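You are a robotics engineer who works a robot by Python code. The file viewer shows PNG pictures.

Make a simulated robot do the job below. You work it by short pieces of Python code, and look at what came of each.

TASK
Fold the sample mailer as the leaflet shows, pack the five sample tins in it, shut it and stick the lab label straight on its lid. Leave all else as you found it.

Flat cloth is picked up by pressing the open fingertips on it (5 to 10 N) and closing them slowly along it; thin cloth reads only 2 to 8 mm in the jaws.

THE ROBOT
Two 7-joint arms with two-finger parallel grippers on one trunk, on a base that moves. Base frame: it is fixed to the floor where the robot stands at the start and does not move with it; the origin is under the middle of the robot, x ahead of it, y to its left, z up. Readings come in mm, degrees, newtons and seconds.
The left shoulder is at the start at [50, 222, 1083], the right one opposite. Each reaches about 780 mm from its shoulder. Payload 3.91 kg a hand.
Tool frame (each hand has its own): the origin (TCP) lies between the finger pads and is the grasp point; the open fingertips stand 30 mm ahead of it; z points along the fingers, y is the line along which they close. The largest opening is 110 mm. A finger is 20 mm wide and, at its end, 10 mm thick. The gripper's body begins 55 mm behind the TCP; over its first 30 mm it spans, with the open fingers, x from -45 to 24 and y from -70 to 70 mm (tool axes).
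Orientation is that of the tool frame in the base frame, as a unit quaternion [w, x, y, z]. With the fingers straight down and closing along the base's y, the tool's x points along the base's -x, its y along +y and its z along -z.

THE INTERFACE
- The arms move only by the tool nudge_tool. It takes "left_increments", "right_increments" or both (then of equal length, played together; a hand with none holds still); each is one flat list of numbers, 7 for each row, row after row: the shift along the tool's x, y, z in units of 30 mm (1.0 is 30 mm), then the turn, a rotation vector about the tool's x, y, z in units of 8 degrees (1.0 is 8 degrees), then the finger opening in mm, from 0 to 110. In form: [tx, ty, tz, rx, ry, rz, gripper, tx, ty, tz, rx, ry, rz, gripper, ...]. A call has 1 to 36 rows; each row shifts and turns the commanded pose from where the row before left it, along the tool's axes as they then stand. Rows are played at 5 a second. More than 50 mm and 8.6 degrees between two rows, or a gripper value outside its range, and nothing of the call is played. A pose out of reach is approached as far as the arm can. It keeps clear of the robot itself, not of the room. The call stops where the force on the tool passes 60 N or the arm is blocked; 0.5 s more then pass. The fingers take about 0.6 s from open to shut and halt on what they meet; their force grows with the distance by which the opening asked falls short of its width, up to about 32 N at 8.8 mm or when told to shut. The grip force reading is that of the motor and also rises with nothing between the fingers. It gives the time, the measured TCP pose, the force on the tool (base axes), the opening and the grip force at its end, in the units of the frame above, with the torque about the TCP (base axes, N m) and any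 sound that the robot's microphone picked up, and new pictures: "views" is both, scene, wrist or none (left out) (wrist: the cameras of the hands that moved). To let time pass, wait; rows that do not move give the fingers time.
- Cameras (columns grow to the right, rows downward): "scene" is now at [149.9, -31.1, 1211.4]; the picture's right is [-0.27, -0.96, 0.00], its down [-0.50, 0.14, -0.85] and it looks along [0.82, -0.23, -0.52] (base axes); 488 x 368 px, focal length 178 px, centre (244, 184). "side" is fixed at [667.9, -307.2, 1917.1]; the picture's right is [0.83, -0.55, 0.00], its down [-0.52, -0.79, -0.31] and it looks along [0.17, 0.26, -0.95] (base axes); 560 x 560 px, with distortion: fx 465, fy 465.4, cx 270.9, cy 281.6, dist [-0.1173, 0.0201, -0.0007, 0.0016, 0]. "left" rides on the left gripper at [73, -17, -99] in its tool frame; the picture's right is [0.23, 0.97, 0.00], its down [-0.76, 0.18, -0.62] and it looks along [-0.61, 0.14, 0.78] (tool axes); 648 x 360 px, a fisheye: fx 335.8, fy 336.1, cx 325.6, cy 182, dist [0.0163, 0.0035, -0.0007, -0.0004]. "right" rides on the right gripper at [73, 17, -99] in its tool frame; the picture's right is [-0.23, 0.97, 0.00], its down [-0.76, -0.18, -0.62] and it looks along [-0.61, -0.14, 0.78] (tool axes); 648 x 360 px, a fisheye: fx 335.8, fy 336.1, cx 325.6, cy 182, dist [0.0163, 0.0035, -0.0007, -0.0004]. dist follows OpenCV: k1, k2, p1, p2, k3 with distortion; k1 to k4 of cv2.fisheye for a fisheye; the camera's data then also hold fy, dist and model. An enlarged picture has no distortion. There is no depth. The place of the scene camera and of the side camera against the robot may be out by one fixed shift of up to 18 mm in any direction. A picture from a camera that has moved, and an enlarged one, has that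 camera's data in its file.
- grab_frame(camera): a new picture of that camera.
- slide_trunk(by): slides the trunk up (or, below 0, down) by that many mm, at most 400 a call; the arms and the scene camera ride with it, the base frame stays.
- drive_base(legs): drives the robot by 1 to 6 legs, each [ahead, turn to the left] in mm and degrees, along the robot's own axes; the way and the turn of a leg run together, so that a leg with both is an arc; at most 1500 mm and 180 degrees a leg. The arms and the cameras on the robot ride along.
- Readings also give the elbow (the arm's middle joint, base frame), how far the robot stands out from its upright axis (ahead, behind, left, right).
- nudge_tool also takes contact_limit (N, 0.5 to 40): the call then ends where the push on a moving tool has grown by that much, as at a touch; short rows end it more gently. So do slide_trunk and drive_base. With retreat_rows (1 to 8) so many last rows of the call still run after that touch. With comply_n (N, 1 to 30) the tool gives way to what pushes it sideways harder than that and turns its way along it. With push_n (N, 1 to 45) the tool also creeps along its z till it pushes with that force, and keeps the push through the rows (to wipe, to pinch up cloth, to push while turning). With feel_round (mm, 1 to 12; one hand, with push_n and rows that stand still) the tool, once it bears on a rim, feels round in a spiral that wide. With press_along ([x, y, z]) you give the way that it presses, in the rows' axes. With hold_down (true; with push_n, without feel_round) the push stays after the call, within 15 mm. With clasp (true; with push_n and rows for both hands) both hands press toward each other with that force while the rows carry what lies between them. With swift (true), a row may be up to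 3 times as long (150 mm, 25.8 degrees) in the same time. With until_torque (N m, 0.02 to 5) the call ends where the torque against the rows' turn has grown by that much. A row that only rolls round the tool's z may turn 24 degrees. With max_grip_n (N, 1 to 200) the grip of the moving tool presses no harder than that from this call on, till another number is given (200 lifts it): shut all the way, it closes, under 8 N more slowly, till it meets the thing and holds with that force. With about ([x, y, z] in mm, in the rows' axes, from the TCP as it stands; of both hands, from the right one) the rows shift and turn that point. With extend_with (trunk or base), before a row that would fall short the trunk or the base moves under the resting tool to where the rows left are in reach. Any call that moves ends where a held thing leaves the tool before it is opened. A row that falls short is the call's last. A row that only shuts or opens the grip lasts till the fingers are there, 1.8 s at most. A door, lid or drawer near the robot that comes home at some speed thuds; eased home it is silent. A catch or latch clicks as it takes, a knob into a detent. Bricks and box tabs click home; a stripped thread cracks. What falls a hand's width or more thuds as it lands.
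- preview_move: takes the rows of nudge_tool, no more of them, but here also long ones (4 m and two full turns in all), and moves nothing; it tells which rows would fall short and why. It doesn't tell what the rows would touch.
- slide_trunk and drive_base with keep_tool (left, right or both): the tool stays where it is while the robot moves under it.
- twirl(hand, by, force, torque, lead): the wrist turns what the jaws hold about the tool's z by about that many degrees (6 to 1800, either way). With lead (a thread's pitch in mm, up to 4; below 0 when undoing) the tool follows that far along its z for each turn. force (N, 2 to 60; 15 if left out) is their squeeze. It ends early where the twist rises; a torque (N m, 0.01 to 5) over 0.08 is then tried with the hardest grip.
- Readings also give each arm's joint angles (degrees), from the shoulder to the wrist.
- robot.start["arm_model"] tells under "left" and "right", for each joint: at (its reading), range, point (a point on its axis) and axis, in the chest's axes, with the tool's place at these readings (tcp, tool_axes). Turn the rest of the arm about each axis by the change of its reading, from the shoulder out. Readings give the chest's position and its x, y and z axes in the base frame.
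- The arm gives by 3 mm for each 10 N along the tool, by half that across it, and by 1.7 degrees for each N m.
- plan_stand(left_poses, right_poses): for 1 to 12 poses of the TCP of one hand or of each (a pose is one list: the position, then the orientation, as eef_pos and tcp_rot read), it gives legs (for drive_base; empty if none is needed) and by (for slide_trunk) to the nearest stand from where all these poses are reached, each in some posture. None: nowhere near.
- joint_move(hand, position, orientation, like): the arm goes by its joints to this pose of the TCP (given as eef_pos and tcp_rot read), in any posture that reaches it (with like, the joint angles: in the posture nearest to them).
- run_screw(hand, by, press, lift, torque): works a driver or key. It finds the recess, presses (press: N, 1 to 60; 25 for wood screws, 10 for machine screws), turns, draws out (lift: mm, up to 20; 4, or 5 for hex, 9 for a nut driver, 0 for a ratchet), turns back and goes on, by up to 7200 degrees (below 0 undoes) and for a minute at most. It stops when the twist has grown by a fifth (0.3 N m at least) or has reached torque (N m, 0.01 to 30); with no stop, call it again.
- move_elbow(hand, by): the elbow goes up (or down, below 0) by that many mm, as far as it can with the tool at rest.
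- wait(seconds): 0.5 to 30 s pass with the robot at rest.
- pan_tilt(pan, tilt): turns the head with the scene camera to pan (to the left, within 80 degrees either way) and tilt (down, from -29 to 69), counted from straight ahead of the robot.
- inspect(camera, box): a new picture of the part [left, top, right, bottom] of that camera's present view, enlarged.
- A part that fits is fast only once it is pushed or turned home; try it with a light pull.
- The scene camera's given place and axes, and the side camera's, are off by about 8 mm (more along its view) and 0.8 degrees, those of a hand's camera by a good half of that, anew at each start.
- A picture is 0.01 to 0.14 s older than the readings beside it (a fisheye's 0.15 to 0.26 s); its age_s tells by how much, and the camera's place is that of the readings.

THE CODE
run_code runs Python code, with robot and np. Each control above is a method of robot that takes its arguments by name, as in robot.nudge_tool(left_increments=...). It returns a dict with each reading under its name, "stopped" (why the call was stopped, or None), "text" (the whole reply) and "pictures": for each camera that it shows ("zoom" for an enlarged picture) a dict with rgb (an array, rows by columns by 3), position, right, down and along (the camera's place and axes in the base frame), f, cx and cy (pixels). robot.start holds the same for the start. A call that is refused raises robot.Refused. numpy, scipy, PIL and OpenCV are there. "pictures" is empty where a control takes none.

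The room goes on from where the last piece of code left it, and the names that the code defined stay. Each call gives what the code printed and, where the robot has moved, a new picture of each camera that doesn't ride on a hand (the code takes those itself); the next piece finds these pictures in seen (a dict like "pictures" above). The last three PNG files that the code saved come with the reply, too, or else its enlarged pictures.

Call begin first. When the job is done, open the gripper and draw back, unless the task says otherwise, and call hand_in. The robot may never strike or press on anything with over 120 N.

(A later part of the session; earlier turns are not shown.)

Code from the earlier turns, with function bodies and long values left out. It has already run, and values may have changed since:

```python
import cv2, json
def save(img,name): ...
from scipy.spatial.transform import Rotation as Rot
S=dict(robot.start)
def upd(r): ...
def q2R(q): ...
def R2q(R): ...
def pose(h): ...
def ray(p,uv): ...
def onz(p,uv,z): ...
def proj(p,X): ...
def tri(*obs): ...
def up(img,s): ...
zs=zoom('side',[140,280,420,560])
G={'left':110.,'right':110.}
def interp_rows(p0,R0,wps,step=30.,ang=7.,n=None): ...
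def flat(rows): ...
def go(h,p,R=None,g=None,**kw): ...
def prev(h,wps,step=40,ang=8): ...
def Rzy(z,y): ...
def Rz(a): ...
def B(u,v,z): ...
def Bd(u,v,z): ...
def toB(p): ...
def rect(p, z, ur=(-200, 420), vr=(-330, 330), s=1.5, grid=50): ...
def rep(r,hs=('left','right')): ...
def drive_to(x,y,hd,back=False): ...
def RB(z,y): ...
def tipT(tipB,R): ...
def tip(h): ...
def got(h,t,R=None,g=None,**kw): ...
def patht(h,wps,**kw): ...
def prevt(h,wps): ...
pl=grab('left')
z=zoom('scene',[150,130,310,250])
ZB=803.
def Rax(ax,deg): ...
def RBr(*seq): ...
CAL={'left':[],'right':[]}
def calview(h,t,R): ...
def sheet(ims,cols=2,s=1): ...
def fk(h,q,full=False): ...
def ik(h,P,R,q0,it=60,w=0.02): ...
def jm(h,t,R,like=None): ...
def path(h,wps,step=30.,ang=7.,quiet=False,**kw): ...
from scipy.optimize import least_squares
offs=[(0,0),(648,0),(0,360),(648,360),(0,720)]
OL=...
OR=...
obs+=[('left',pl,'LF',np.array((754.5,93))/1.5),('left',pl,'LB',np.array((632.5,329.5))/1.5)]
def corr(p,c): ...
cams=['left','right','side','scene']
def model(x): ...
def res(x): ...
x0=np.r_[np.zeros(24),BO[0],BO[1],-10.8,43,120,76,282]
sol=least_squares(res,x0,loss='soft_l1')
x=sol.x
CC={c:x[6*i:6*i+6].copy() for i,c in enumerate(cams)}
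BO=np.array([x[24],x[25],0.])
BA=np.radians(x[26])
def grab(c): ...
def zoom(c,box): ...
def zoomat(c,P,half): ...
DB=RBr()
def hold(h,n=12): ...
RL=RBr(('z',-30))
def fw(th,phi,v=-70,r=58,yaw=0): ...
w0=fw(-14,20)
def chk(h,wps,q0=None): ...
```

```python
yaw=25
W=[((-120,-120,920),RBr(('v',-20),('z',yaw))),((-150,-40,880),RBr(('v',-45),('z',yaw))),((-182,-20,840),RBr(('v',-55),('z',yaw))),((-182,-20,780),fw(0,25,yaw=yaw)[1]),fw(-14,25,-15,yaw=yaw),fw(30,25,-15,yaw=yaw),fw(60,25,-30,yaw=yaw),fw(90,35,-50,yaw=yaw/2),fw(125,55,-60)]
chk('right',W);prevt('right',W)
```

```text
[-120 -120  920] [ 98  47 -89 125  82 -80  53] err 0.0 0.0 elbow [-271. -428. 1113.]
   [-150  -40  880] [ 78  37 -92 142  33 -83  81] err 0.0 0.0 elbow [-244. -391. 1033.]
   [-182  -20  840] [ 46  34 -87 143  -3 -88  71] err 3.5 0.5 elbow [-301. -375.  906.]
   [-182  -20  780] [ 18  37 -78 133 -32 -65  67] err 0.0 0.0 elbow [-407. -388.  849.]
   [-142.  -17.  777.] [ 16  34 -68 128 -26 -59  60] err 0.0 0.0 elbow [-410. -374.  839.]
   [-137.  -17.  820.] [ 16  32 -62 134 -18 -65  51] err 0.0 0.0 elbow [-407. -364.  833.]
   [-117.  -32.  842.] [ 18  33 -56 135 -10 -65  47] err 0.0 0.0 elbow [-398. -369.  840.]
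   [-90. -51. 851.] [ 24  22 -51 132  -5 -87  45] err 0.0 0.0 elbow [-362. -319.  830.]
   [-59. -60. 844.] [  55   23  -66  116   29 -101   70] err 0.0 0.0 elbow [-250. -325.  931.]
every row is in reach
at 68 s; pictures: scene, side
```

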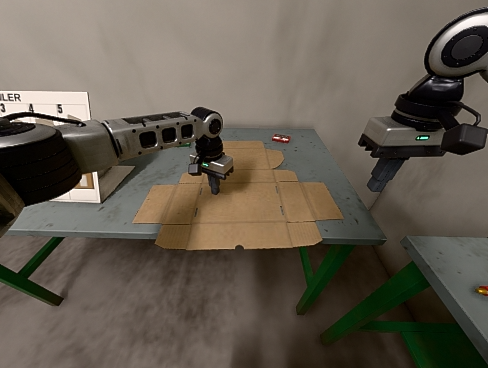

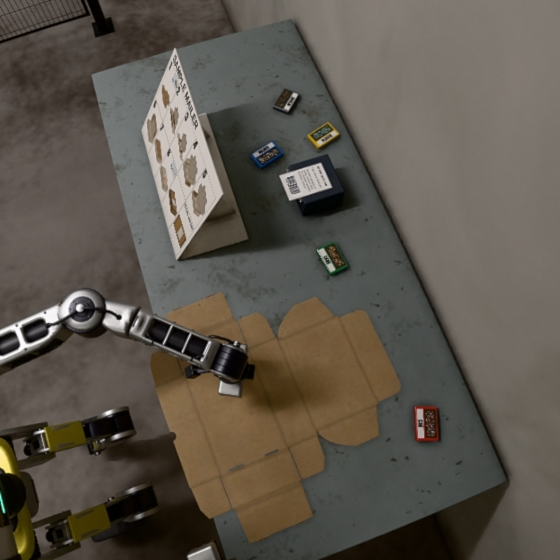

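```python
patht('right',[(W[0][0],W[0][1],0),(W[1][0],W[1][1],0),((-182,-30,840),W[2][1],0)]);print(toB(S['right_elbow']))
patht('right',[((-182,-35,780),W[3][1],0)],contact_limit=8);print(toB(S['right_elbow']))
w=fw(-14,25,-28,yaw=yaw)
patht('right',[(*w,0)],contact_limit=5);print(toB(S['right_elbow']))
save(up(zoomat('scene',B(-60,0,830),110)['rgb'],1.5),'a.png')
```

```text
right B=[-204.14  -34.49  857.8 ] tip=[-181.76  -24.33  840.6 ] z=[ 0.75  0.34 -0.57] y=[-0.42  0.91 -0.  ] F=[ 0.22  0.45 -0.1 ] w=0.0 g=25.0 J=[72, 32, -110, 144, 2, -88, 93]
  TXT: ['left_still pressing with: 12']
[-240.58 -368.46  998.5 ]
 right B=[-203.83  -49.42  794.3 ] tip=[-179.31  -37.82  781.49] z=[ 0.82  0.39 -0.43] y=[-0.42  0.91  0.01] F=[-0.28 -1.18  0.2 ] w=0.0 g=24.8 J=[62, 36, -122, 134, -27, -81, 101]
  TXT: ['left_still pressing with: 12']
[-271.36 -384.45  956.6 ]
 right B=[-165.36  -40.87  786.8 ] tip=[-140.69  -29.3   774.24] z=[ 0.82  0.39 -0.42] y=[-0.42  0.91  0.  ] F=[ 0.02 -0.1  -0.2 ] w=0.0 g=24.2 J=[65, 34, -120, 128, -24, -75, 103]
  TXT: ['left_still pressing with: 12']
[-261.33 -377.97  966.9 ]
at 76 s; pictures: scene, side, a.png
```

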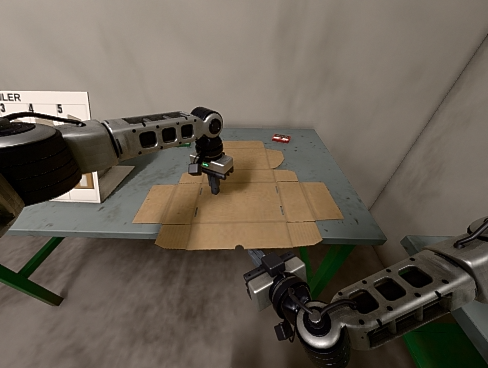

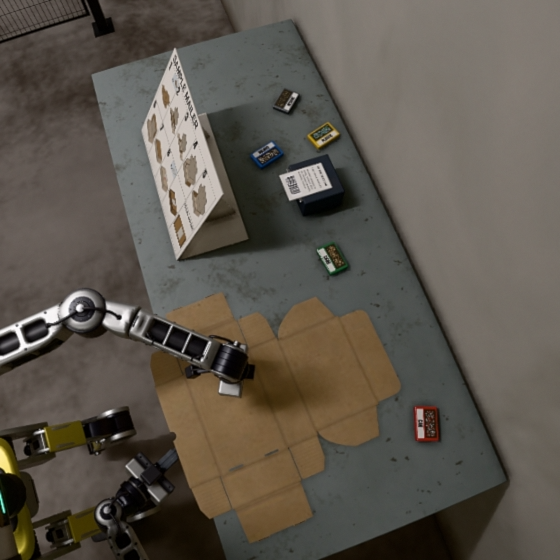

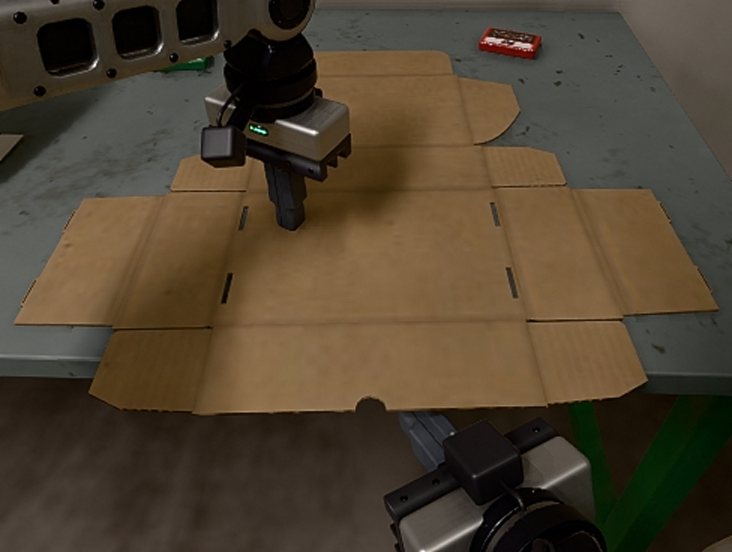

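```python
def meanF(h,s=0.6):
    r=upd(robot.wait(seconds=s)); return np.array(r.get(h+'_mean force',r[h+'_ft_force']))@Rz(BA)
print('F0',meanF('right'))
for th in (5,20,45):
    patht('right',[(*fw(th,25,-28,yaw=yaw),0)],step=6,quiet=True); print(th,meanF('right'),tip('left'))
save(up(zoomat('scene',B(-60,0,830),110)['rgb'],1.5),'a.png')
```

```text
F0 [ 0.43 -0.17  0.16]
5 [ 0.9  -0.26 -2.77] [ 34.62  72.26 803.  ]
20 [-3.26 -2.36 -3.27] [ 38.05  71.85 804.4 ]
45 [-5.69 -3.3  -2.82] [ 38.94  70.91 806.3 ]
at 82 s; pictures: scene, side, a.png
```

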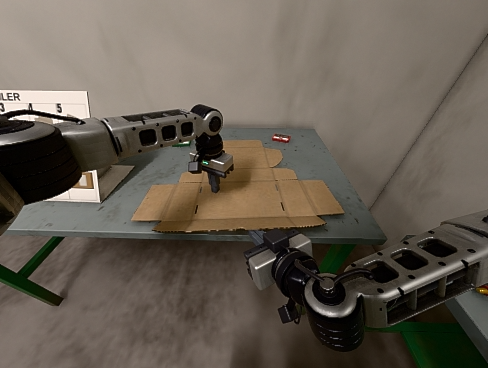

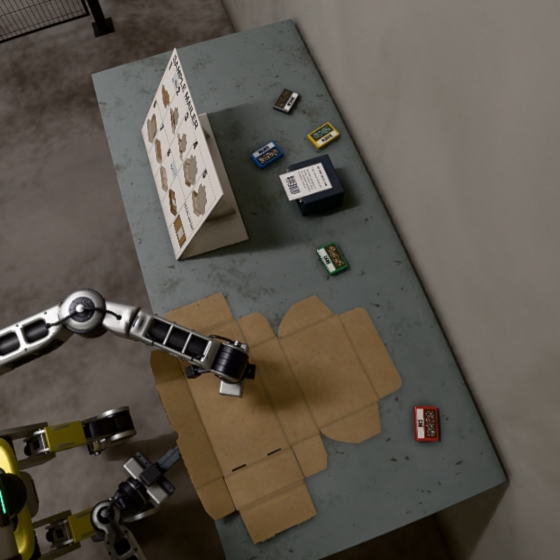

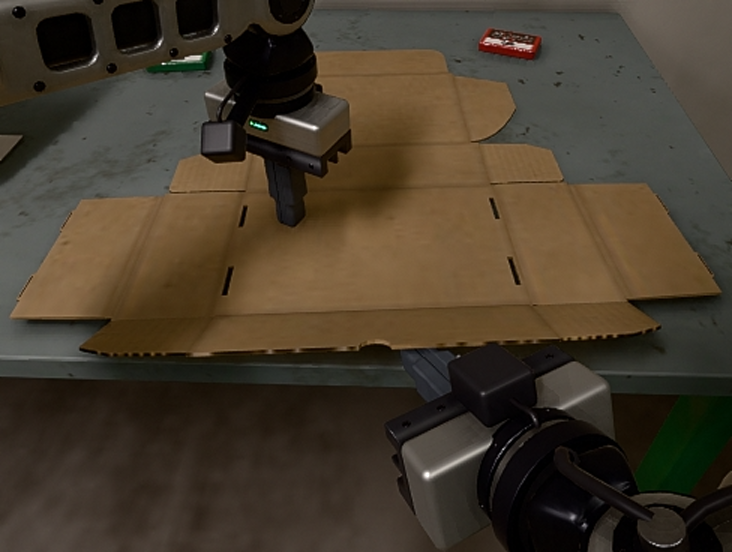

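```python
patht('right',[((-150,-32,805),None,0),((-170,-35,790),None,0)],step=8)
za=zoomat('scene',B(-60,0,830),110)
patht('left',[((38,71,815),RL,0),((-25,55,815),RL,0),((-25,55,807),RL,0)],quiet=True)
hold('left',28)
zb=zoomat('side',B(0,0,803),150)
save(up(za['rgb'],1.5),'a.png');save(rect(zb,803,(-200,200),(-320,320)),'b.png')
```

```text
right B=[-194.8   -46.61  803.6 ] tip=[-170.13  -35.18  790.94] z=[ 0.82  0.38 -0.42] y=[-0.42  0.91 -0.01] F=[-0.57 -0.72  0.4 ] w=0.0 g=25.4 J=[64, 35, -121, 135, -24, -81, 100]
  TXT: ['left_still pressing with: 12']
 left B=[-28.17  54.94 833.4 ] tip=[-28.09  55.05 803.4 ] z=[ 0.  0. -1.] y=[0.5  0.86 0.  ] F=[-5.48  5.03 28.6 ] w=0.1 g=22.5 J=[85, 18, -95, 76, 87, -82, 29]
  TXT: ['left_mean force: [-2.84, 3.69, 19.52]', 'left_still pressing with: 28', 'right_mean force: [-0.36, 0.08, -0.49]']
at 87 s; pictures: scene, side, a.png, b.png
```

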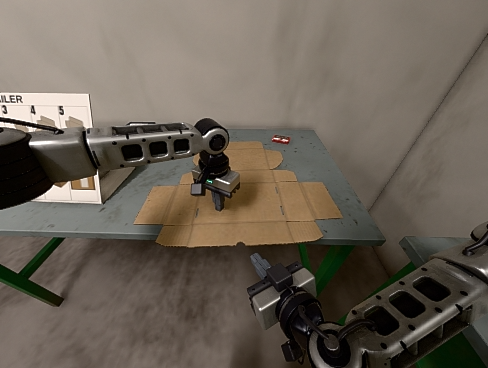

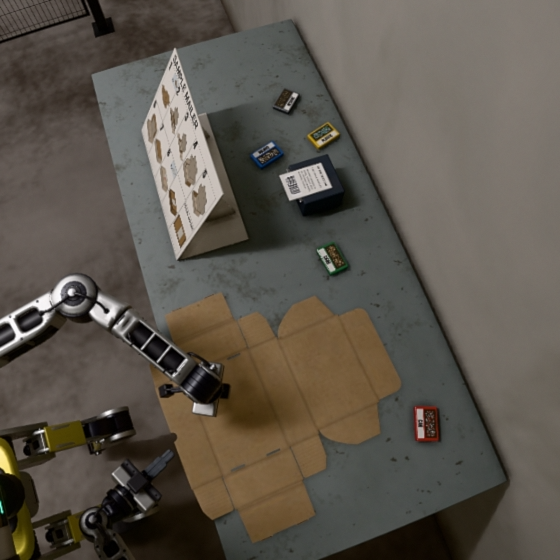

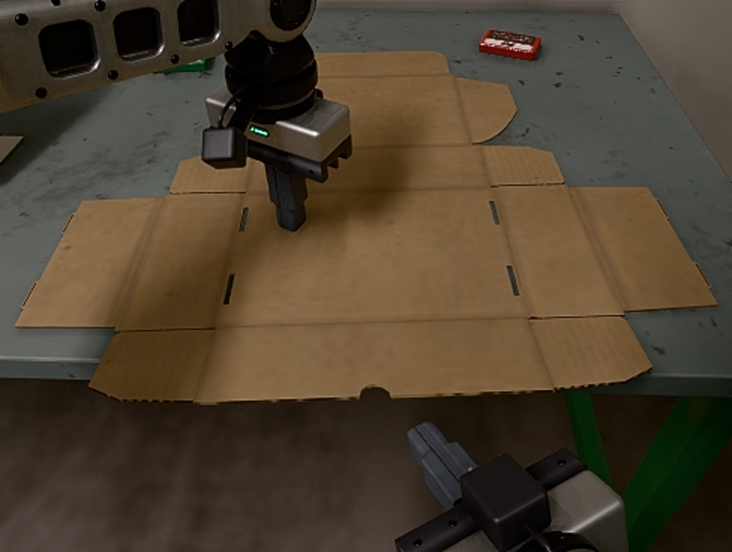

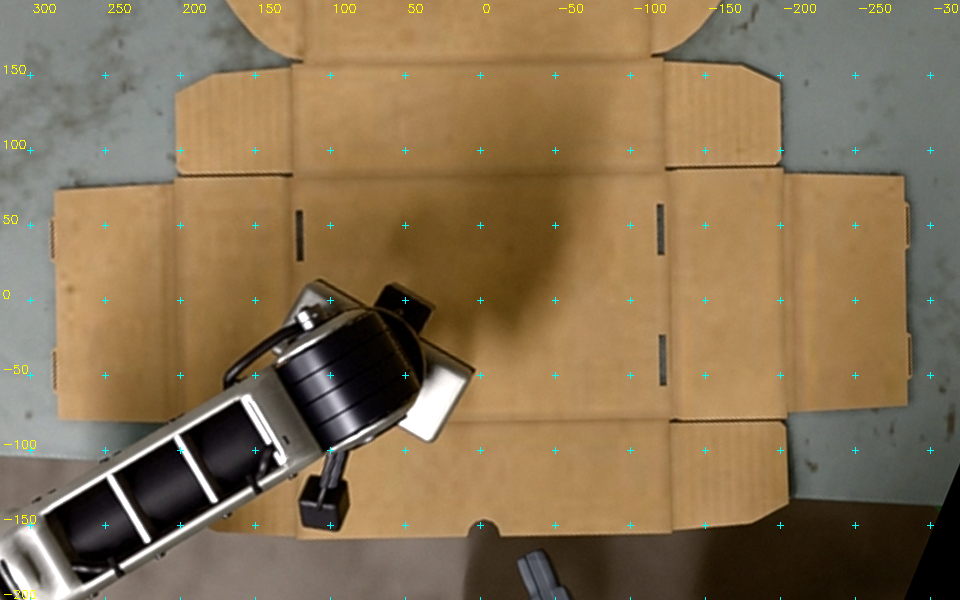

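```python
patht('right',[(*fw(-5,25,-35,yaw=yaw),0)],step=10,quiet=True)
for th,ph,v in ((20,25,-38),(45,25,-44),(70,25,-52),(90,30,-58),(105,38,-62),(118,45,-65)):
    r=patht('right',[(*fw(th,ph,v,yaw=yaw,r=56),0)],step=6,ang=3,quiet=True); print(th,meanF('right'),tip('left'))
    if r['bad']: break
save(up(zoomat('scene',B(-60,0,830),110)['rgb'],1.5),'a.png')
```

```text
20 [ 0.64  0.46 -3.13] [-28.13  54.96 803.4 ]
45 [-1.42  3.32 -5.67] [-27.39  54.13 802.7 ]
70 [-3.25  4.33 -4.13] [-25.51  51.47 803.1 ]
90 [-4.54  3.6  -0.32] [-25.6  51.3 803.1]
105 [-4.29  3.56  1.12] [-25.6  51.3 803.1]
118 [-4.13  4.14  0.42] [-25.6  51.3 803.1]
at 98 s; pictures: scene, side, a.png
```

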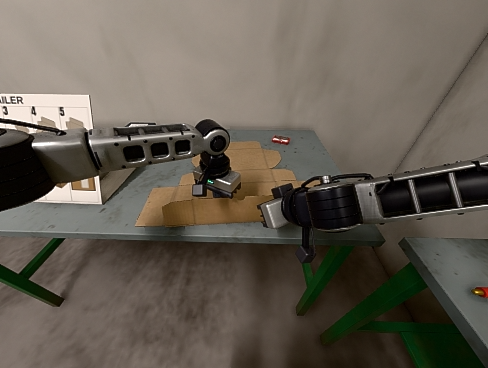

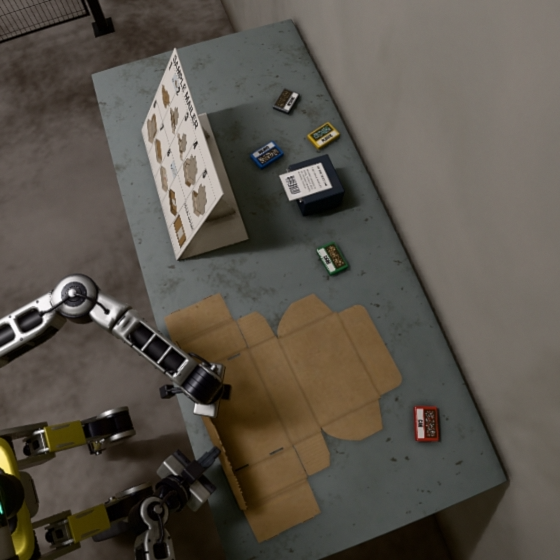

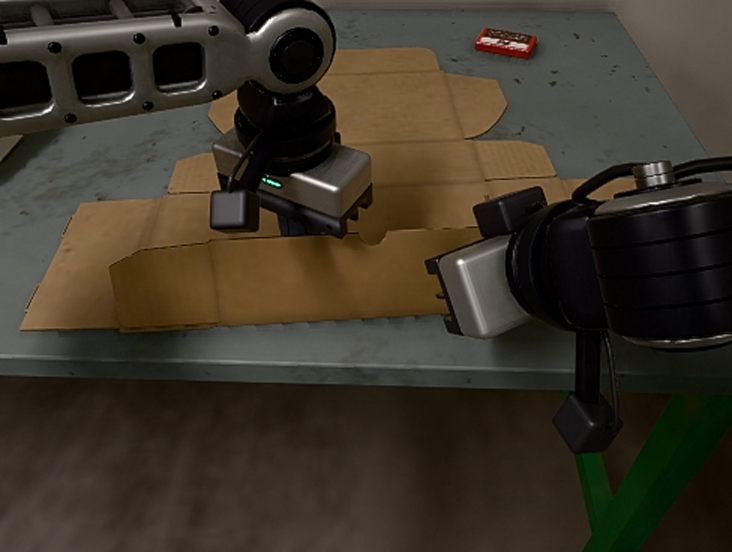

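```python
patht('right',[(*fw(100,45,-65,yaw=yaw,r=56),0),((-115,-70,865),None,0)],step=6,quiet=True)
patht('right',[((-130,-130,900),None,0),((-100,-260,930),RBr(('v',-20),('z',25)),0)],quiet=True)
ZM=801.7
def T(R=np.eye(3),t=(0,0,0)):
    M=np.eye(4);M[:3,:3]=R;M[:3,3]=t;return M
def hinge(p,ax,deg):
    R=Rax(ax,deg);p=np.array(p,float);return T(R,p-R@p)
A0=dict(du=0,dv=0,dz=0,yaw=0,roll=0,pitch=0,F=0,K=0,FL=0,FR=0,KL=0,KR=0,SL=0,SR=0,ML=0,MR=0,IL=0,IR=0,D=0,WL=0,WR=0,T=0)
A=dict(A0)
def panels(A):
    M0=T(Rz(np.radians(A['yaw']))@Rax([0,1,0],A['pitch'])@Rax([1,0,0],A['roll']),(A['du'],A['dv'],ZM+A['dz']));P={}
    P['base']=(M0,[(-82.5,-126),(82.5,-126),(82.5,126),(-82.5,126)])
    MF=M0@hinge((-82.5,0,0),(0,1,0),A['F']);P['F']=(MF,[(-82.5,-123),(-157.5,-123),(-157.5,123),(-82.5,123)])
    MK=M0@hinge((82.5,0,0),(0,-1,0),A['K']);P['K']=(MK,[(82.5,-123),(157.5,-123),(157.5,123),(82.5,123)])
    MD=MK@hinge((158,0,0),(0,-1,0),A['D']);P['D']=(MD,[(158,-115.5),(318,-115.5),(318,115.5),(158,115.5)])
    P['T']=(MD@hinge((318,0,0),(0,-1,0),A['T']),[(318,-111),(370,-111),(382,-106),(387,-95),(387,95),(382,106),(370,111),(318,111)])
    for s,n in((1,'L'),(-1,'R')):
        e=[(85.5,123.5),(85.5,198),(88,201),(139,201),(151.5,176),(155,123.5)]
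        P['F'+n]=(MF@hinge((0,s*123.5,0),(s,0,0),A['F'+n]),[(-a,s*b) for a,b in e])
        P['K'+n]=(MK@hinge((0,s*123.5,0),(s,0,0),A['K'+n]),[(a,s*b) for a,b in e])
        MS=M0@hinge((0,s*126,0),(s,0,0),A['S'+n]);P['S'+n]=(MS,[(-83,s*126),(-83,s*202),(83,s*202),(83,s*126)])
        MM=MS@hinge((0,s*202,0),(s,0,0),A['M'+n])
        P['I'+n]=(MM@hinge((0,s*209,0),(s,0,0),A['I'+n]),[(-79,s*209),(-76,s*282),(76,s*282),(79,s*209)])
        P['W'+n]=(MD@hinge((0,s*115.5,0),(s,0,0),A['W'+n]),[(160,s*115.5),(163,s*132),(178,s*150),(227,s*182),(288,s*182),(311,s*115.5)])
        for k in(-1,1): P['slot%s%d'%(n,k)]=(M0,[(k*27,s*120.5),(k*60,s*120.5)])
    return P
def pt(A,name,uv,z=0): 
    M=panels(A)[name][0]; return (M@np.array([uv[0],uv[1],z,1.]))[:3]
def overlay(p,A,s=1.5,extra=[]):
    im=up(p['rgb'],s).copy()
    im=np.clip(im.astype(float)*min(1.8,235/np.percentile(im,99)),0,255).astype(np.uint8)
    if A is not None:
      for n,(M,poly) in panels(A).items():
        X=np.array([(M@np.array([a,b,0,1.]))[:3] for a,b in poly]);X=np.vstack([X,X[:1]])
        X=np.vstack([np.linspace(X[i],X[i+1],6) for i in range(len(X)-1)])
        uv=(proj(p,X@Rz(BA).T+BO)+0.5)*s-0.5
        if np.abs(uv).max()<1e4: cv2.polylines(im,[np.round(uv*8).astype(np.int32)],False,(0,255,255),1,cv2.LINE_AA,3)
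    for e in extra:
        u=(proj(p,B(*e))[0]+.5)*s-.5; cv2.drawMarker(im,(int(u[0]),int(u[1])),(255,0,0),cv2.MARKER_CROSS,12,1)
    return im
def fitA(A,keys,pts,s=1.5):
    # pts: (picture, panel, (u,v) on flat blank, pixel in the shown picture)
    def f(x):
        a=dict(A);a.update(zip(keys,x));P=panels(a)
        return np.concatenate([proj(p,B(*(P[n][0]@np.array([*uv,0,1.]))[:3]))[0]-((np.array(px)+.5)/s-.5) for p,n,uv,px in pts]+[(x-x0)*0.002])
    x0=np.array([A[k] for k in keys],float);so=least_squares(f,x0,loss='soft_l1');A.update(zip(keys,np.round(so.x,1).tolist()))
    print({k:A[k] for k in keys},'res',np.round(f(so.x)[:-len(keys)],1))
def look(c=None,hs=150,hc=120,wire=True):
    global Zs,Zc
    c=(A['du']+40,A['dv'],840) if c is None else c
    Zs=zoomat('side',B(*c),hs);Zc=zoomat('scene',B(*c),hc)
    save(overlay(Zs,A if wire else None),'a.png');save(overlay(Zc,A if wire else None),'b.png')
A.update(F=90,yaw=2.5,du=3,dv=-2)
look()
```

```text
right B=[-103.69 -262.92  955.7 ] tip=[ -94.31 -258.54  927.54] z=[ 0.31  0.15 -0.94] y=[-0.42  0.91 -0.  ] F=[-0.41  0.02 -0.9 ] w=0.0 g=25.3 J=[121, 67, -115, 118, 94, -70, 24]
  TXT: ['left_still pressing with: 28']
   ERR [ 5.61  1.42 -2.49] 0.2
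at 104 s; pictures: scene, side, a.png, b.png
```

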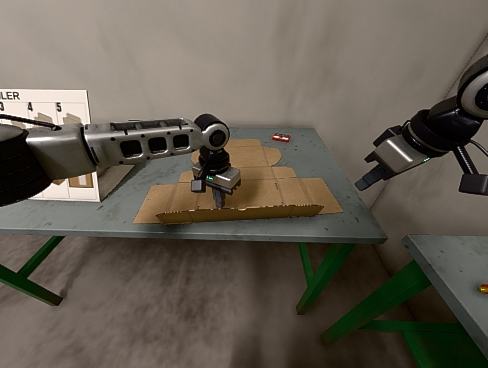

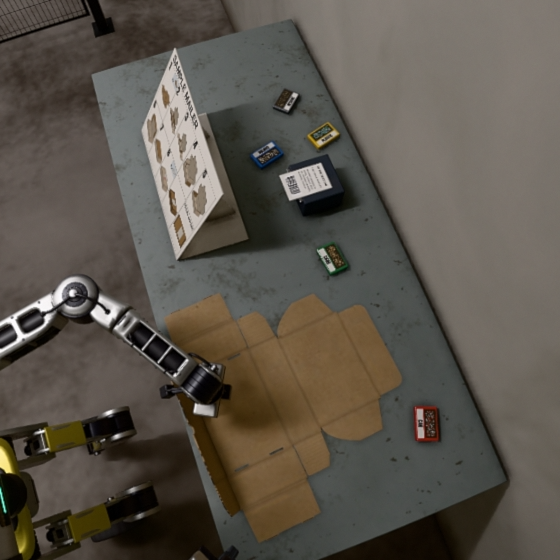

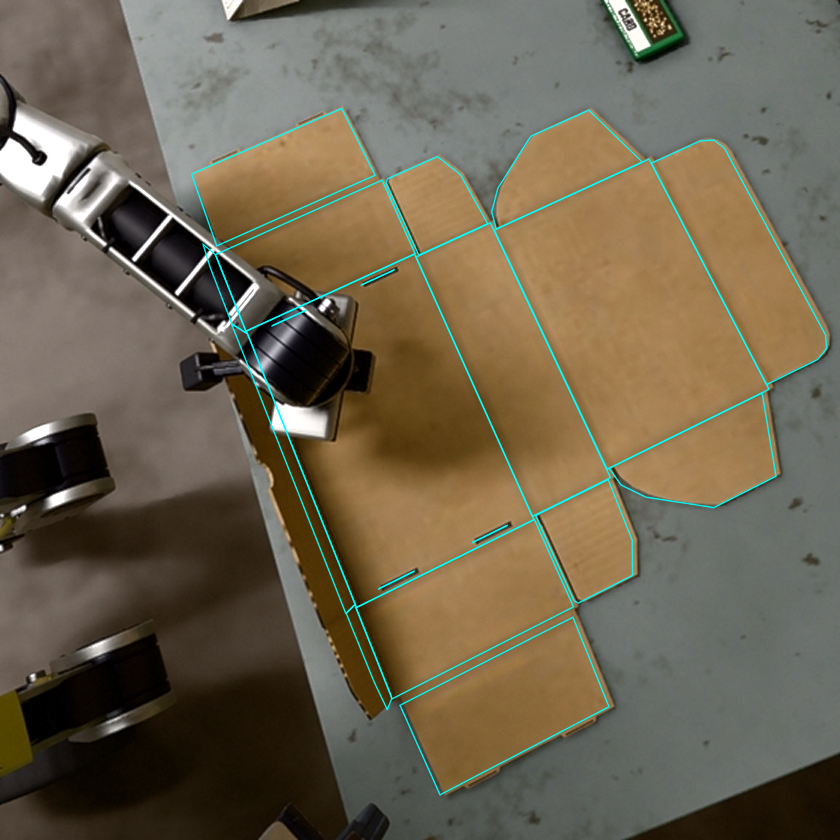

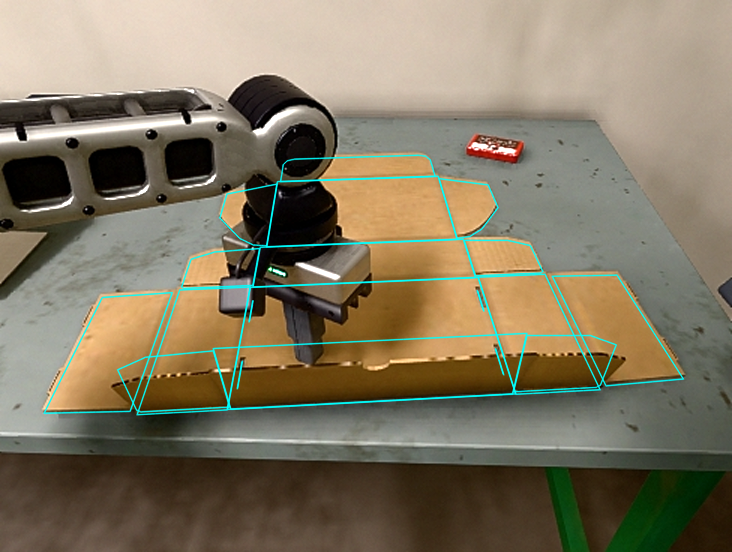

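```python
fitA(A,['du','dv','yaw','F'],[(Zs,'IL',(-76,282),(191,175)),(Zs,'IL',(76,282),(343,107)),(Zs,'IR',(-76,-282),(442,796)),(Zs,'IR',(76,-282),(612,706)),(Zs,'FR',(-139,-201),(370,718)),(Zc,'FR',(-139,-201),(626,358)),(Zc,'FL',(-139,201),(111,385))])
```

```text
{'du': 4.2, 'dv': -2.9, 'yaw': 2.6, 'F': 73.9} res [ 0.7 -0.4 -0.6  1.  -0.  -0.8 -0.8  0.1  0.7  0.3 -1.8  0.5  1.7  0.5]
at 104 s; pictures: none, as the robot has not moved
```

```python
def recenter():
    global BO,BA,DB
    BO=B(A['du'],A['dv'],0);BA=BA+np.radians(A['yaw']);A.update(du=0,dv=0,yaw=0);DB=RBr()
    print('BO',BO,'BA',round(np.degrees(BA),1),'table edge u at v=250,0,-250:',[round(edge_u(v)) for v in(250,0,-250)])
E1,E2=B(-105,320,800),B(-137,-310,800)
def edge_u(v):
    a,b=toB(E1),toB(E2);return a[0]+(b[0]-a[0])*(v-a[1])/(b[1]-a[1])
def boxpts(x,y,z,d=6):
    g=[np.linspace(a,b,max(2,int(abs(b-a)/d)+1)) for a,b in(x,y,z)]
    X=np.stack(np.meshgrid(*g,indexing='ij'),-1);m=np.ones(X.shape[:3],bool);m[1:-1,1:-1,1:-1]=False
    return X[m]
def handpts(h,w):
    sg=-1 if h=='left' else 1
    f=np.vstack([boxpts((-10,10),(s*w/2,s*(w/2+10)),(10,30),3) for s in(1,-1)]+[boxpts((-12,12),(s*w/2,s*(w/2+14)),(-55,10),4) for s in(1,-1)])
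    b=np.vstack([boxpts((-45,24),(-70,70),(-85,-55),4),boxpts((-34,34),(-64,64),(-125,-85),5),boxpts((-40,40),(-40,40),(-235,-125))])
    c=np.vstack([boxpts((58,102),(sg*17-20,sg*17+20),(-128,-88),5),boxpts((30,85),(sg*10-8,sg*10+8),(-150,-120))])
    return dict(fing=f,body=b,cam=c)
def polydist(Q,poly):
    P=np.array(poly,float);a=P;b=np.roll(P,-1,0);e=b-a
    d=Q[:,None,:2]-a[None];t=np.clip((d*e).sum(-1)/(e*e).sum(-1),0,1)
    dist=np.linalg.norm(d-t[...,None]*e,axis=-1).min(1)
    cr=e[None,:,0]*d[...,1]-e[None,:,1]*d[...,0];ins=(cr>=0).all(1)|(cr<=0).all(1)
    return np.hypot(np.where(ins,0,dist),Q[:,2])-1.5
def clear(h,t,R,w,A,lim=12,pr=True):
    Rb=Rz(BA).T@R;p=np.array(t)-30*Rb[:,2];out=[]
    for k,X in handpts(h,w).items():
        X=X@Rb.T+p
        on=X[:,0]>edge_u(X[:,1])
        if on.any() and X[on,2].min()-800<lim: out.append((k,'table',round(X[on,2].min()-800)))
        for n,(M,poly) in panels(A).items():
            if n.startswith('slot'): continue
            d=polydist((X-M[:3,3])@M[:3,:3],poly).min()
            if d<lim: out.append((k,n,round(d)))
    if pr: print('   clear',h,np.round(t),out)
    return out
from scipy.spatial import cKDTree
def hh(tl,Rl,wl,tr,Rr,wr):
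    X=[]
    for h,t,R,w in(('left',tl,Rl,wl),('right',tr,Rr,wr)):
        Rb=Rz(BA).T@R;X.append(np.vstack(list(handpts(h,w).values()))@Rb.T+np.array(t)-30*Rb[:,2])
    return round(cKDTree(X[0]).query(X[1])[0].min())
t=tip('left');patht('left',[((t[0],t[1],830),None,0),((t[0],t[1]+20,920),None,0)],quiet=True)
recenter()
r=upd(robot.slide_trunk(by=80));print(S['chest position'],S['trunk travel left (down, up)'])
r=upd(robot.drive_base(legs=[[85,0]]));rep(r);print(S['robot x, y, heading'],toB(S['chest position']),S['stands out'])
```

```text
left B=[-27.18  73.08 931.9 ] tip=[-27.28  73.22 901.9 ] z=[-0.  0. -1.] y=[0.51 0.86 0.  ] F=[ 0.43  0.39 -0.7 ] w=0.1 g=22.3 J=[95, 21, -89, 79, 94, -93, 28]
   ERR [ -1.42   1.54 -18.1 ] 0.9
BO [ 628.1  -224.83    0.  ] BA -8.6 table edge u at v=250,0,-250: [-102, -126, -150]
[102.4, -116.0, 1159.8] [-401.0, 81.0]
 left B=[  53.87   71.   1012.4 ] tip=[ 53.84  71.13 982.4 ] z=[-0.  0. -1.] y=[0.55 0.84 0.  ] F=[-0.48 -0.17 -0.2 ] w=0.1 g=22.2 J=[95, 21, -90, 79, 94, -93, 28]
 right B=[ -36.65 -261.51 1036.9 ] tip=[ -27.27 -257.5  1008.69] z=[ 0.31  0.13 -0.94] y=[-0.38  0.92  0.  ] F=[-0.86  0.98 -0.1 ] w=0.0 g=25.4 J=[120, 67, -114, 118, 94, -70, 24]
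[183.7, -134.5, -12.4] [-452.14   24.28 1159.8 ] [551.0, 293.0, 373.0, 557.0]
at 108 s; pictures: scene, side
```

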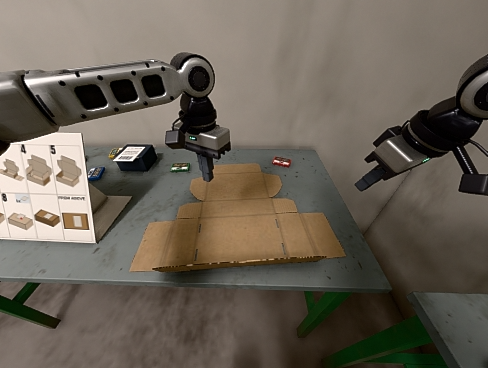

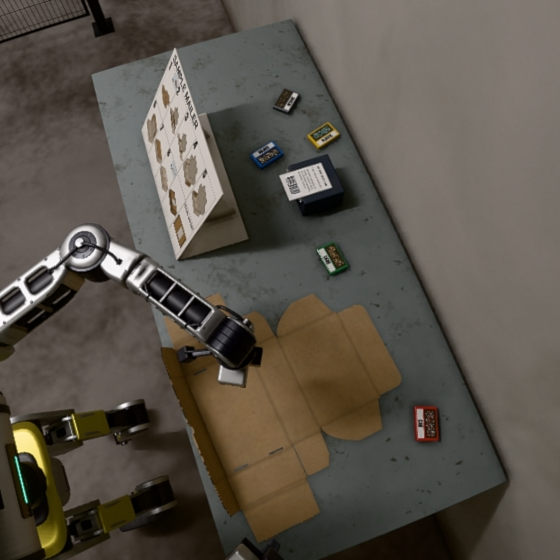

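```python
RP=RBr(('z',-90),('v',-16))
def onF(r,v=0,F=None):
    F=np.radians(A['F'] if F is None else F);return np.array([-82.5-r*np.cos(F),v,ZM+r*np.sin(F)])
W=[(onF(130),RP),(onF(28),RP),((-130,0,985),RBr(('z',-90),('v',-12))),((-155,0,830),RP)]
chk('left',W);prevt('left',W)
RU=RB([-0.1,0.88,-0.47],[-1,0,0]);print((Rz(BA).T@RU)[:,0])
W=[((60,-260,920),RU),((125,-220,830),RU),((125,-125,818),RU),((15,-125,905),RU)]
chk('right',W);prevt('right',W)
patht('left',[(onF(140),RP,40),(onF(100),RP,40)])
save(up(grab('left')['rgb'],1.3),'a.png')
```

```text
[-119.    0.  927.] [ 100   12 -103  122   78  -82   25] err 0.0 0.0 elbow [ -95.  267. 1209.]
   [-90.   0. 829.] [  80   14 -105  112   59  -83   18] err 0.0 0.0 elbow [ -97.  276. 1104.]
   [-130    0  985] [109  14 -98 121  93 -82  20] err 0.0 0.0 elbow [-107.  275. 1254.]
   [-155    0  830] [  83    9 -110  122   59  -85   32] err 0.0 0.0 elbow [ -93.  251. 1115.]
every row is in reach
[-0.   -0.47 -0.88]
   [  60 -260  920] [  65   35  -51   31  119 -104 -102] err 0.0 0.0 elbow [-192. -372. 1064.]
   [ 125 -220  830] [  68   17  -48    3  108 -101 -116] err 53.8 1.4 elbow [-148. -292. 1066.]
   [ 125 -125  818] [  66    8  -43    3  103  -93 -114] err 34.5 0.9 elbow [-142. -249. 1055.]
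   [  15 -125  905] [ 164  -22  -88    3   61 -103 -171] err 723.3 152.5 elbow [-336.  -76. 1418.]
right hand would fall short: row 2, 3 (row 2: joint 4 at its end (1 is at the shoulder); short by 94.0 mm and 0.0 degrees; another posture of the arm reaches the last pose; with extend_with the robot looks for a place from which the rows are in reach)
 left B=[-117.82   -1.43  926.3 ] tip=[-109.64   -1.49  897.44] z=[ 0.27 -0.   -0.96] y=[0.96 0.   0.27] F=[ 0.14 -0.28  0.7 ] w=40.3 g=0.1 J=[91, 13, -102, 119, 70, -85, 22]
at 111 s; pictures: scene, side, a.png
```

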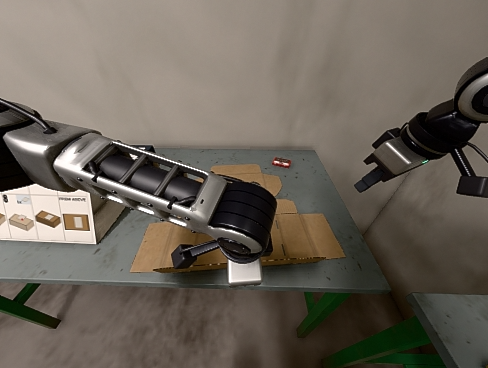

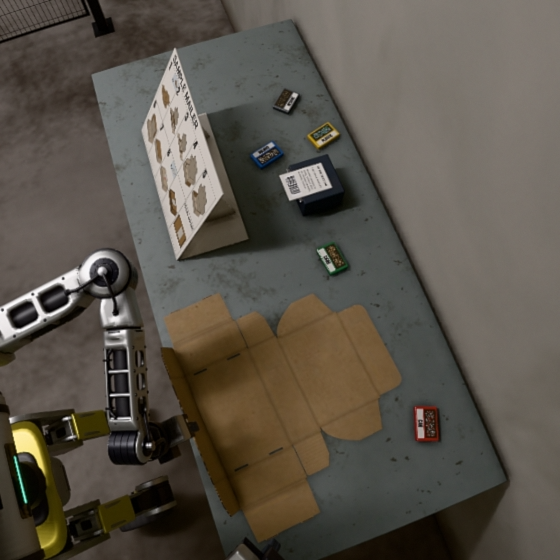

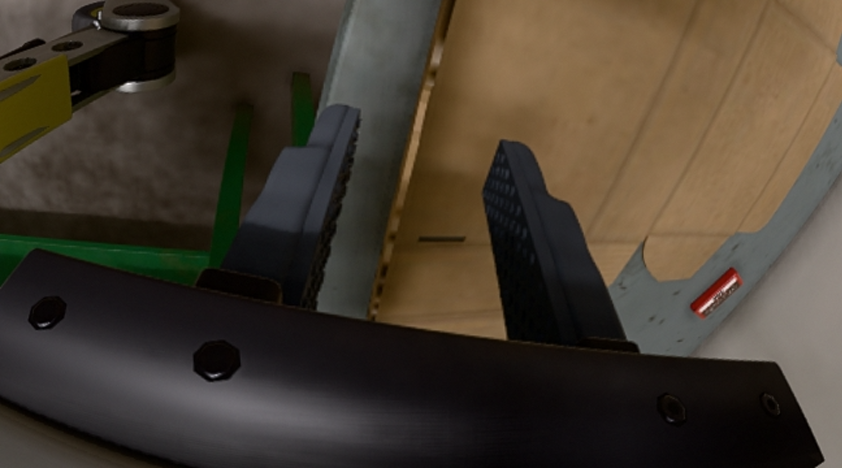

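```python
patht('left',[(onF(28)+[-1,0,0],RP,40)],step=10,contact_limit=6)
patht('left',[(tip('left'),None,0,3)])
t0=tip('left')
patht('left',[(t0+[-5,0,30],None,0)],step=8)
print(meanF('left'),S['left_wrist_torque'])
patht('left',[((-110,0,920),RBr(('z',-93),('v',-14)),0),((-125,3,975),RBr(('z',-95),('v',-14)),0)],step=12)
print(meanF('left'),S['left_wrist_torque'])
RU=RB([0.2,0.86,-0.47],[1,-0.22,0]);print((Rz(BA).T@RU)[:,0])
W=[((60,-270,920),RU),((125,-230,830),RU),((125,-135,818),RU),((15,-135,905),RU)]
chk('right',W);prevt('right',W)
```

```text
left B=[-97.83   2.81 859.1 ] tip=[-89.65   2.75 830.24] z=[ 0.27 -0.   -0.96] y=[0.96 0.   0.27] F=[-0.98 -0.86 -0.7 ] w=40.3 g=0.0 J=[84, 13, -108, 112, 61, -79, 20]
 left B=[-97.6    2.64 859.5 ] tip=[-89.3    2.63 830.67] z=[ 0.28 -0.   -0.96] y=[ 0.96 -0.    0.28] F=[ 0.45 -1.65  1.6 ] w=2.6 g=31.9 J=[84, 13, -108, 112, 60, -79, 20]
  TXT: ['left_mean force: [0.2, -0.34, 0.72]', 'right_mean force: [0.21, 0.14, -0.29]']
 left B=[-103.7     2.83  889.3 ] tip=[-95.56   2.73 860.43] z=[ 0.27 -0.   -0.96] y=[0.96 0.   0.27] F=[ 0.65  0.4  -0.4 ] w=2.6 g=32.1 J=[86, 14, -105, 116, 64, -82, 20]
[-0.38  0.2  -0.88] [-0.03, 0.03, 0.05]
 left B=[-132.57    2.5  1002.8 ] tip=[-125.29    2.68  973.7 ] z=[ 0.24  0.01 -0.97] y=[ 0.97 -0.09  0.24] F=[ 0.23 -0.17  0.  ] w=2.6 g=32.2 J=[98, 14, -92, 122, 84, -92, 16]
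[-0.32  0.35 -0.69] [0.0, 0.06, -0.01]
[0.1  0.46 0.88]
   [  60 -270  920] [ 48  50 -43  62 124 -80  94] err 0.0 0.0 elbow [-271. -430. 1039.]
   [ 125 -230  830] [ 62  20 -28   8  97 -88  69] err 1.4 0.2 elbow [-164. -311. 1046.]
   [ 125 -135  818] [ 47  19 -26  39  95 -77  87] err 0.0 0.0 elbow [-200. -300.  981.]
   [  15 -135  905] [ 27  40 -25  92 101 -70 116] err 0.0 0.0 elbow [-306. -393.  963.]
every row is in reach
at 120 s; pictures: scene, side
```

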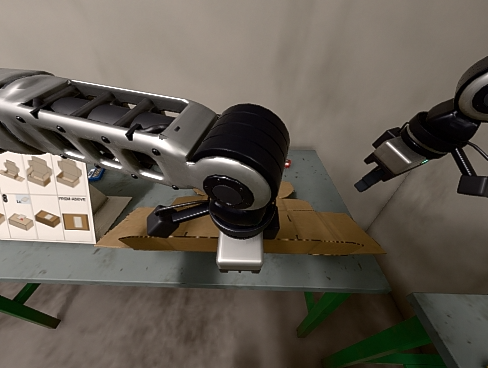

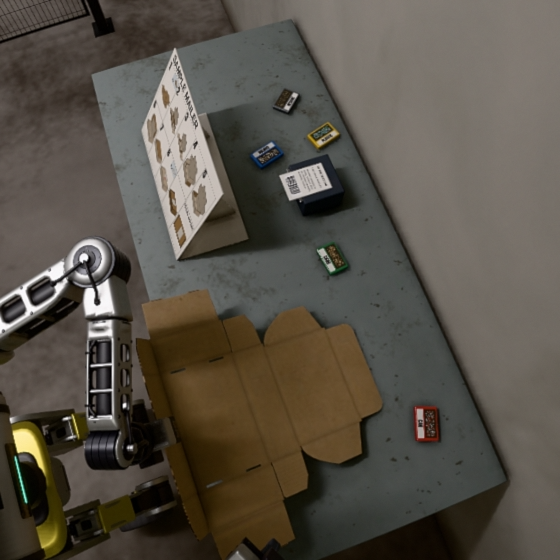

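```python
W=[((60,-290,1010),RB([0.3,0.6,-0.75],[0.5,0.5,0.4])),((110,-270,960),RU),((130,-240,880),RU)]
chk('right',W);prevt('right',W)
Zs=zoomat('side',B(60,0,880),160)
A.update(du=-40,dz=112,yaw=-5,pitch=22,K=5,D=5,F=98)
save(overlay(Zs,A),'a.png')
```

```text
[  60 -290 1010] [ 78  64 -71  83 116 -71  53] err 0.0 0.0 elbow [-288. -469. 1138.]
   [ 110 -270  960] [ 60  40 -40  45 115 -88  94] err 0.0 0.0 elbow [-216. -396. 1058.]
   [ 130 -240  880] [ 59  27 -31  26 102 -88  81] err 0.0 0.0 elbow [-183. -340. 1038.]
every row is in reach
at 120 s; pictures: scene, side, a.png
```

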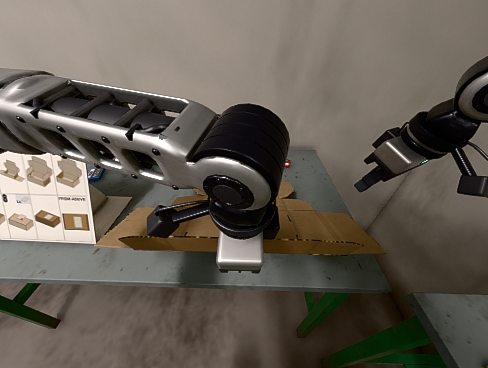

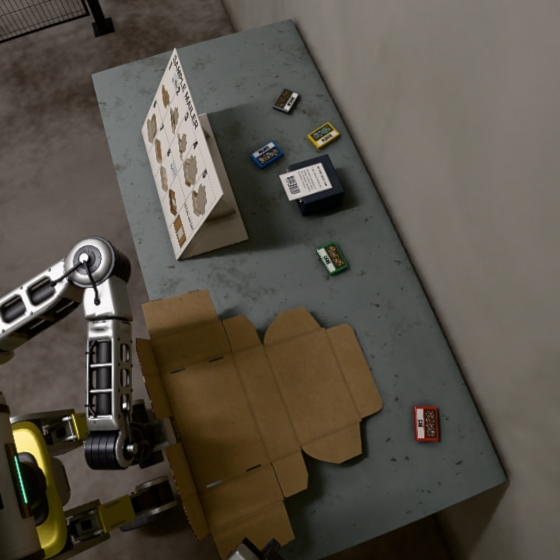

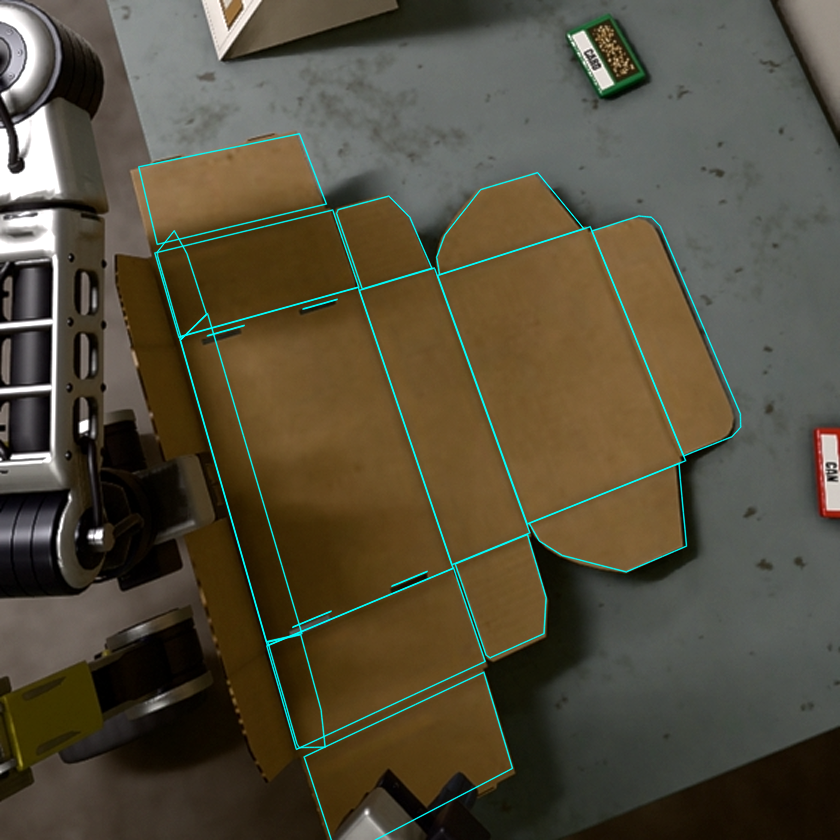

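```python
A.update(du=-43,dz=114,yaw=-5,pitch=20,K=3,D=3,F=56)
patht('right',[(w[0],w[1],0) for w in W[:2]]+[((135,-255,870),RU,0)])
Pr=grab('right');Zs=zoomat('side',B(100,-100,850),110)
save(overlay(Zs,A),'a.png');save(overlay(Pr,A),'b.png')
```

```text
right B=[ 125.38 -279.54  891.5 ] tip=[ 131.4  -253.78  877.35] z=[ 0.2   0.86 -0.47] y=[ 0.97 -0.23  0.  ] F=[-0.38 -0.16 -0.2 ] w=0.0 g=24.8 J=[70, 24, -70, 6, 137, -90, 71]
  TXT: ['right hand out of reach, approached as far as the arm can: row 25 (row 25: the arm is stretched; short by 5.0 mm and 0.0 degrees)']
   ERR [-3.62  1.25  7.4 ] 0.3
at 126 s; pictures: scene, side, a.png, b.png
```

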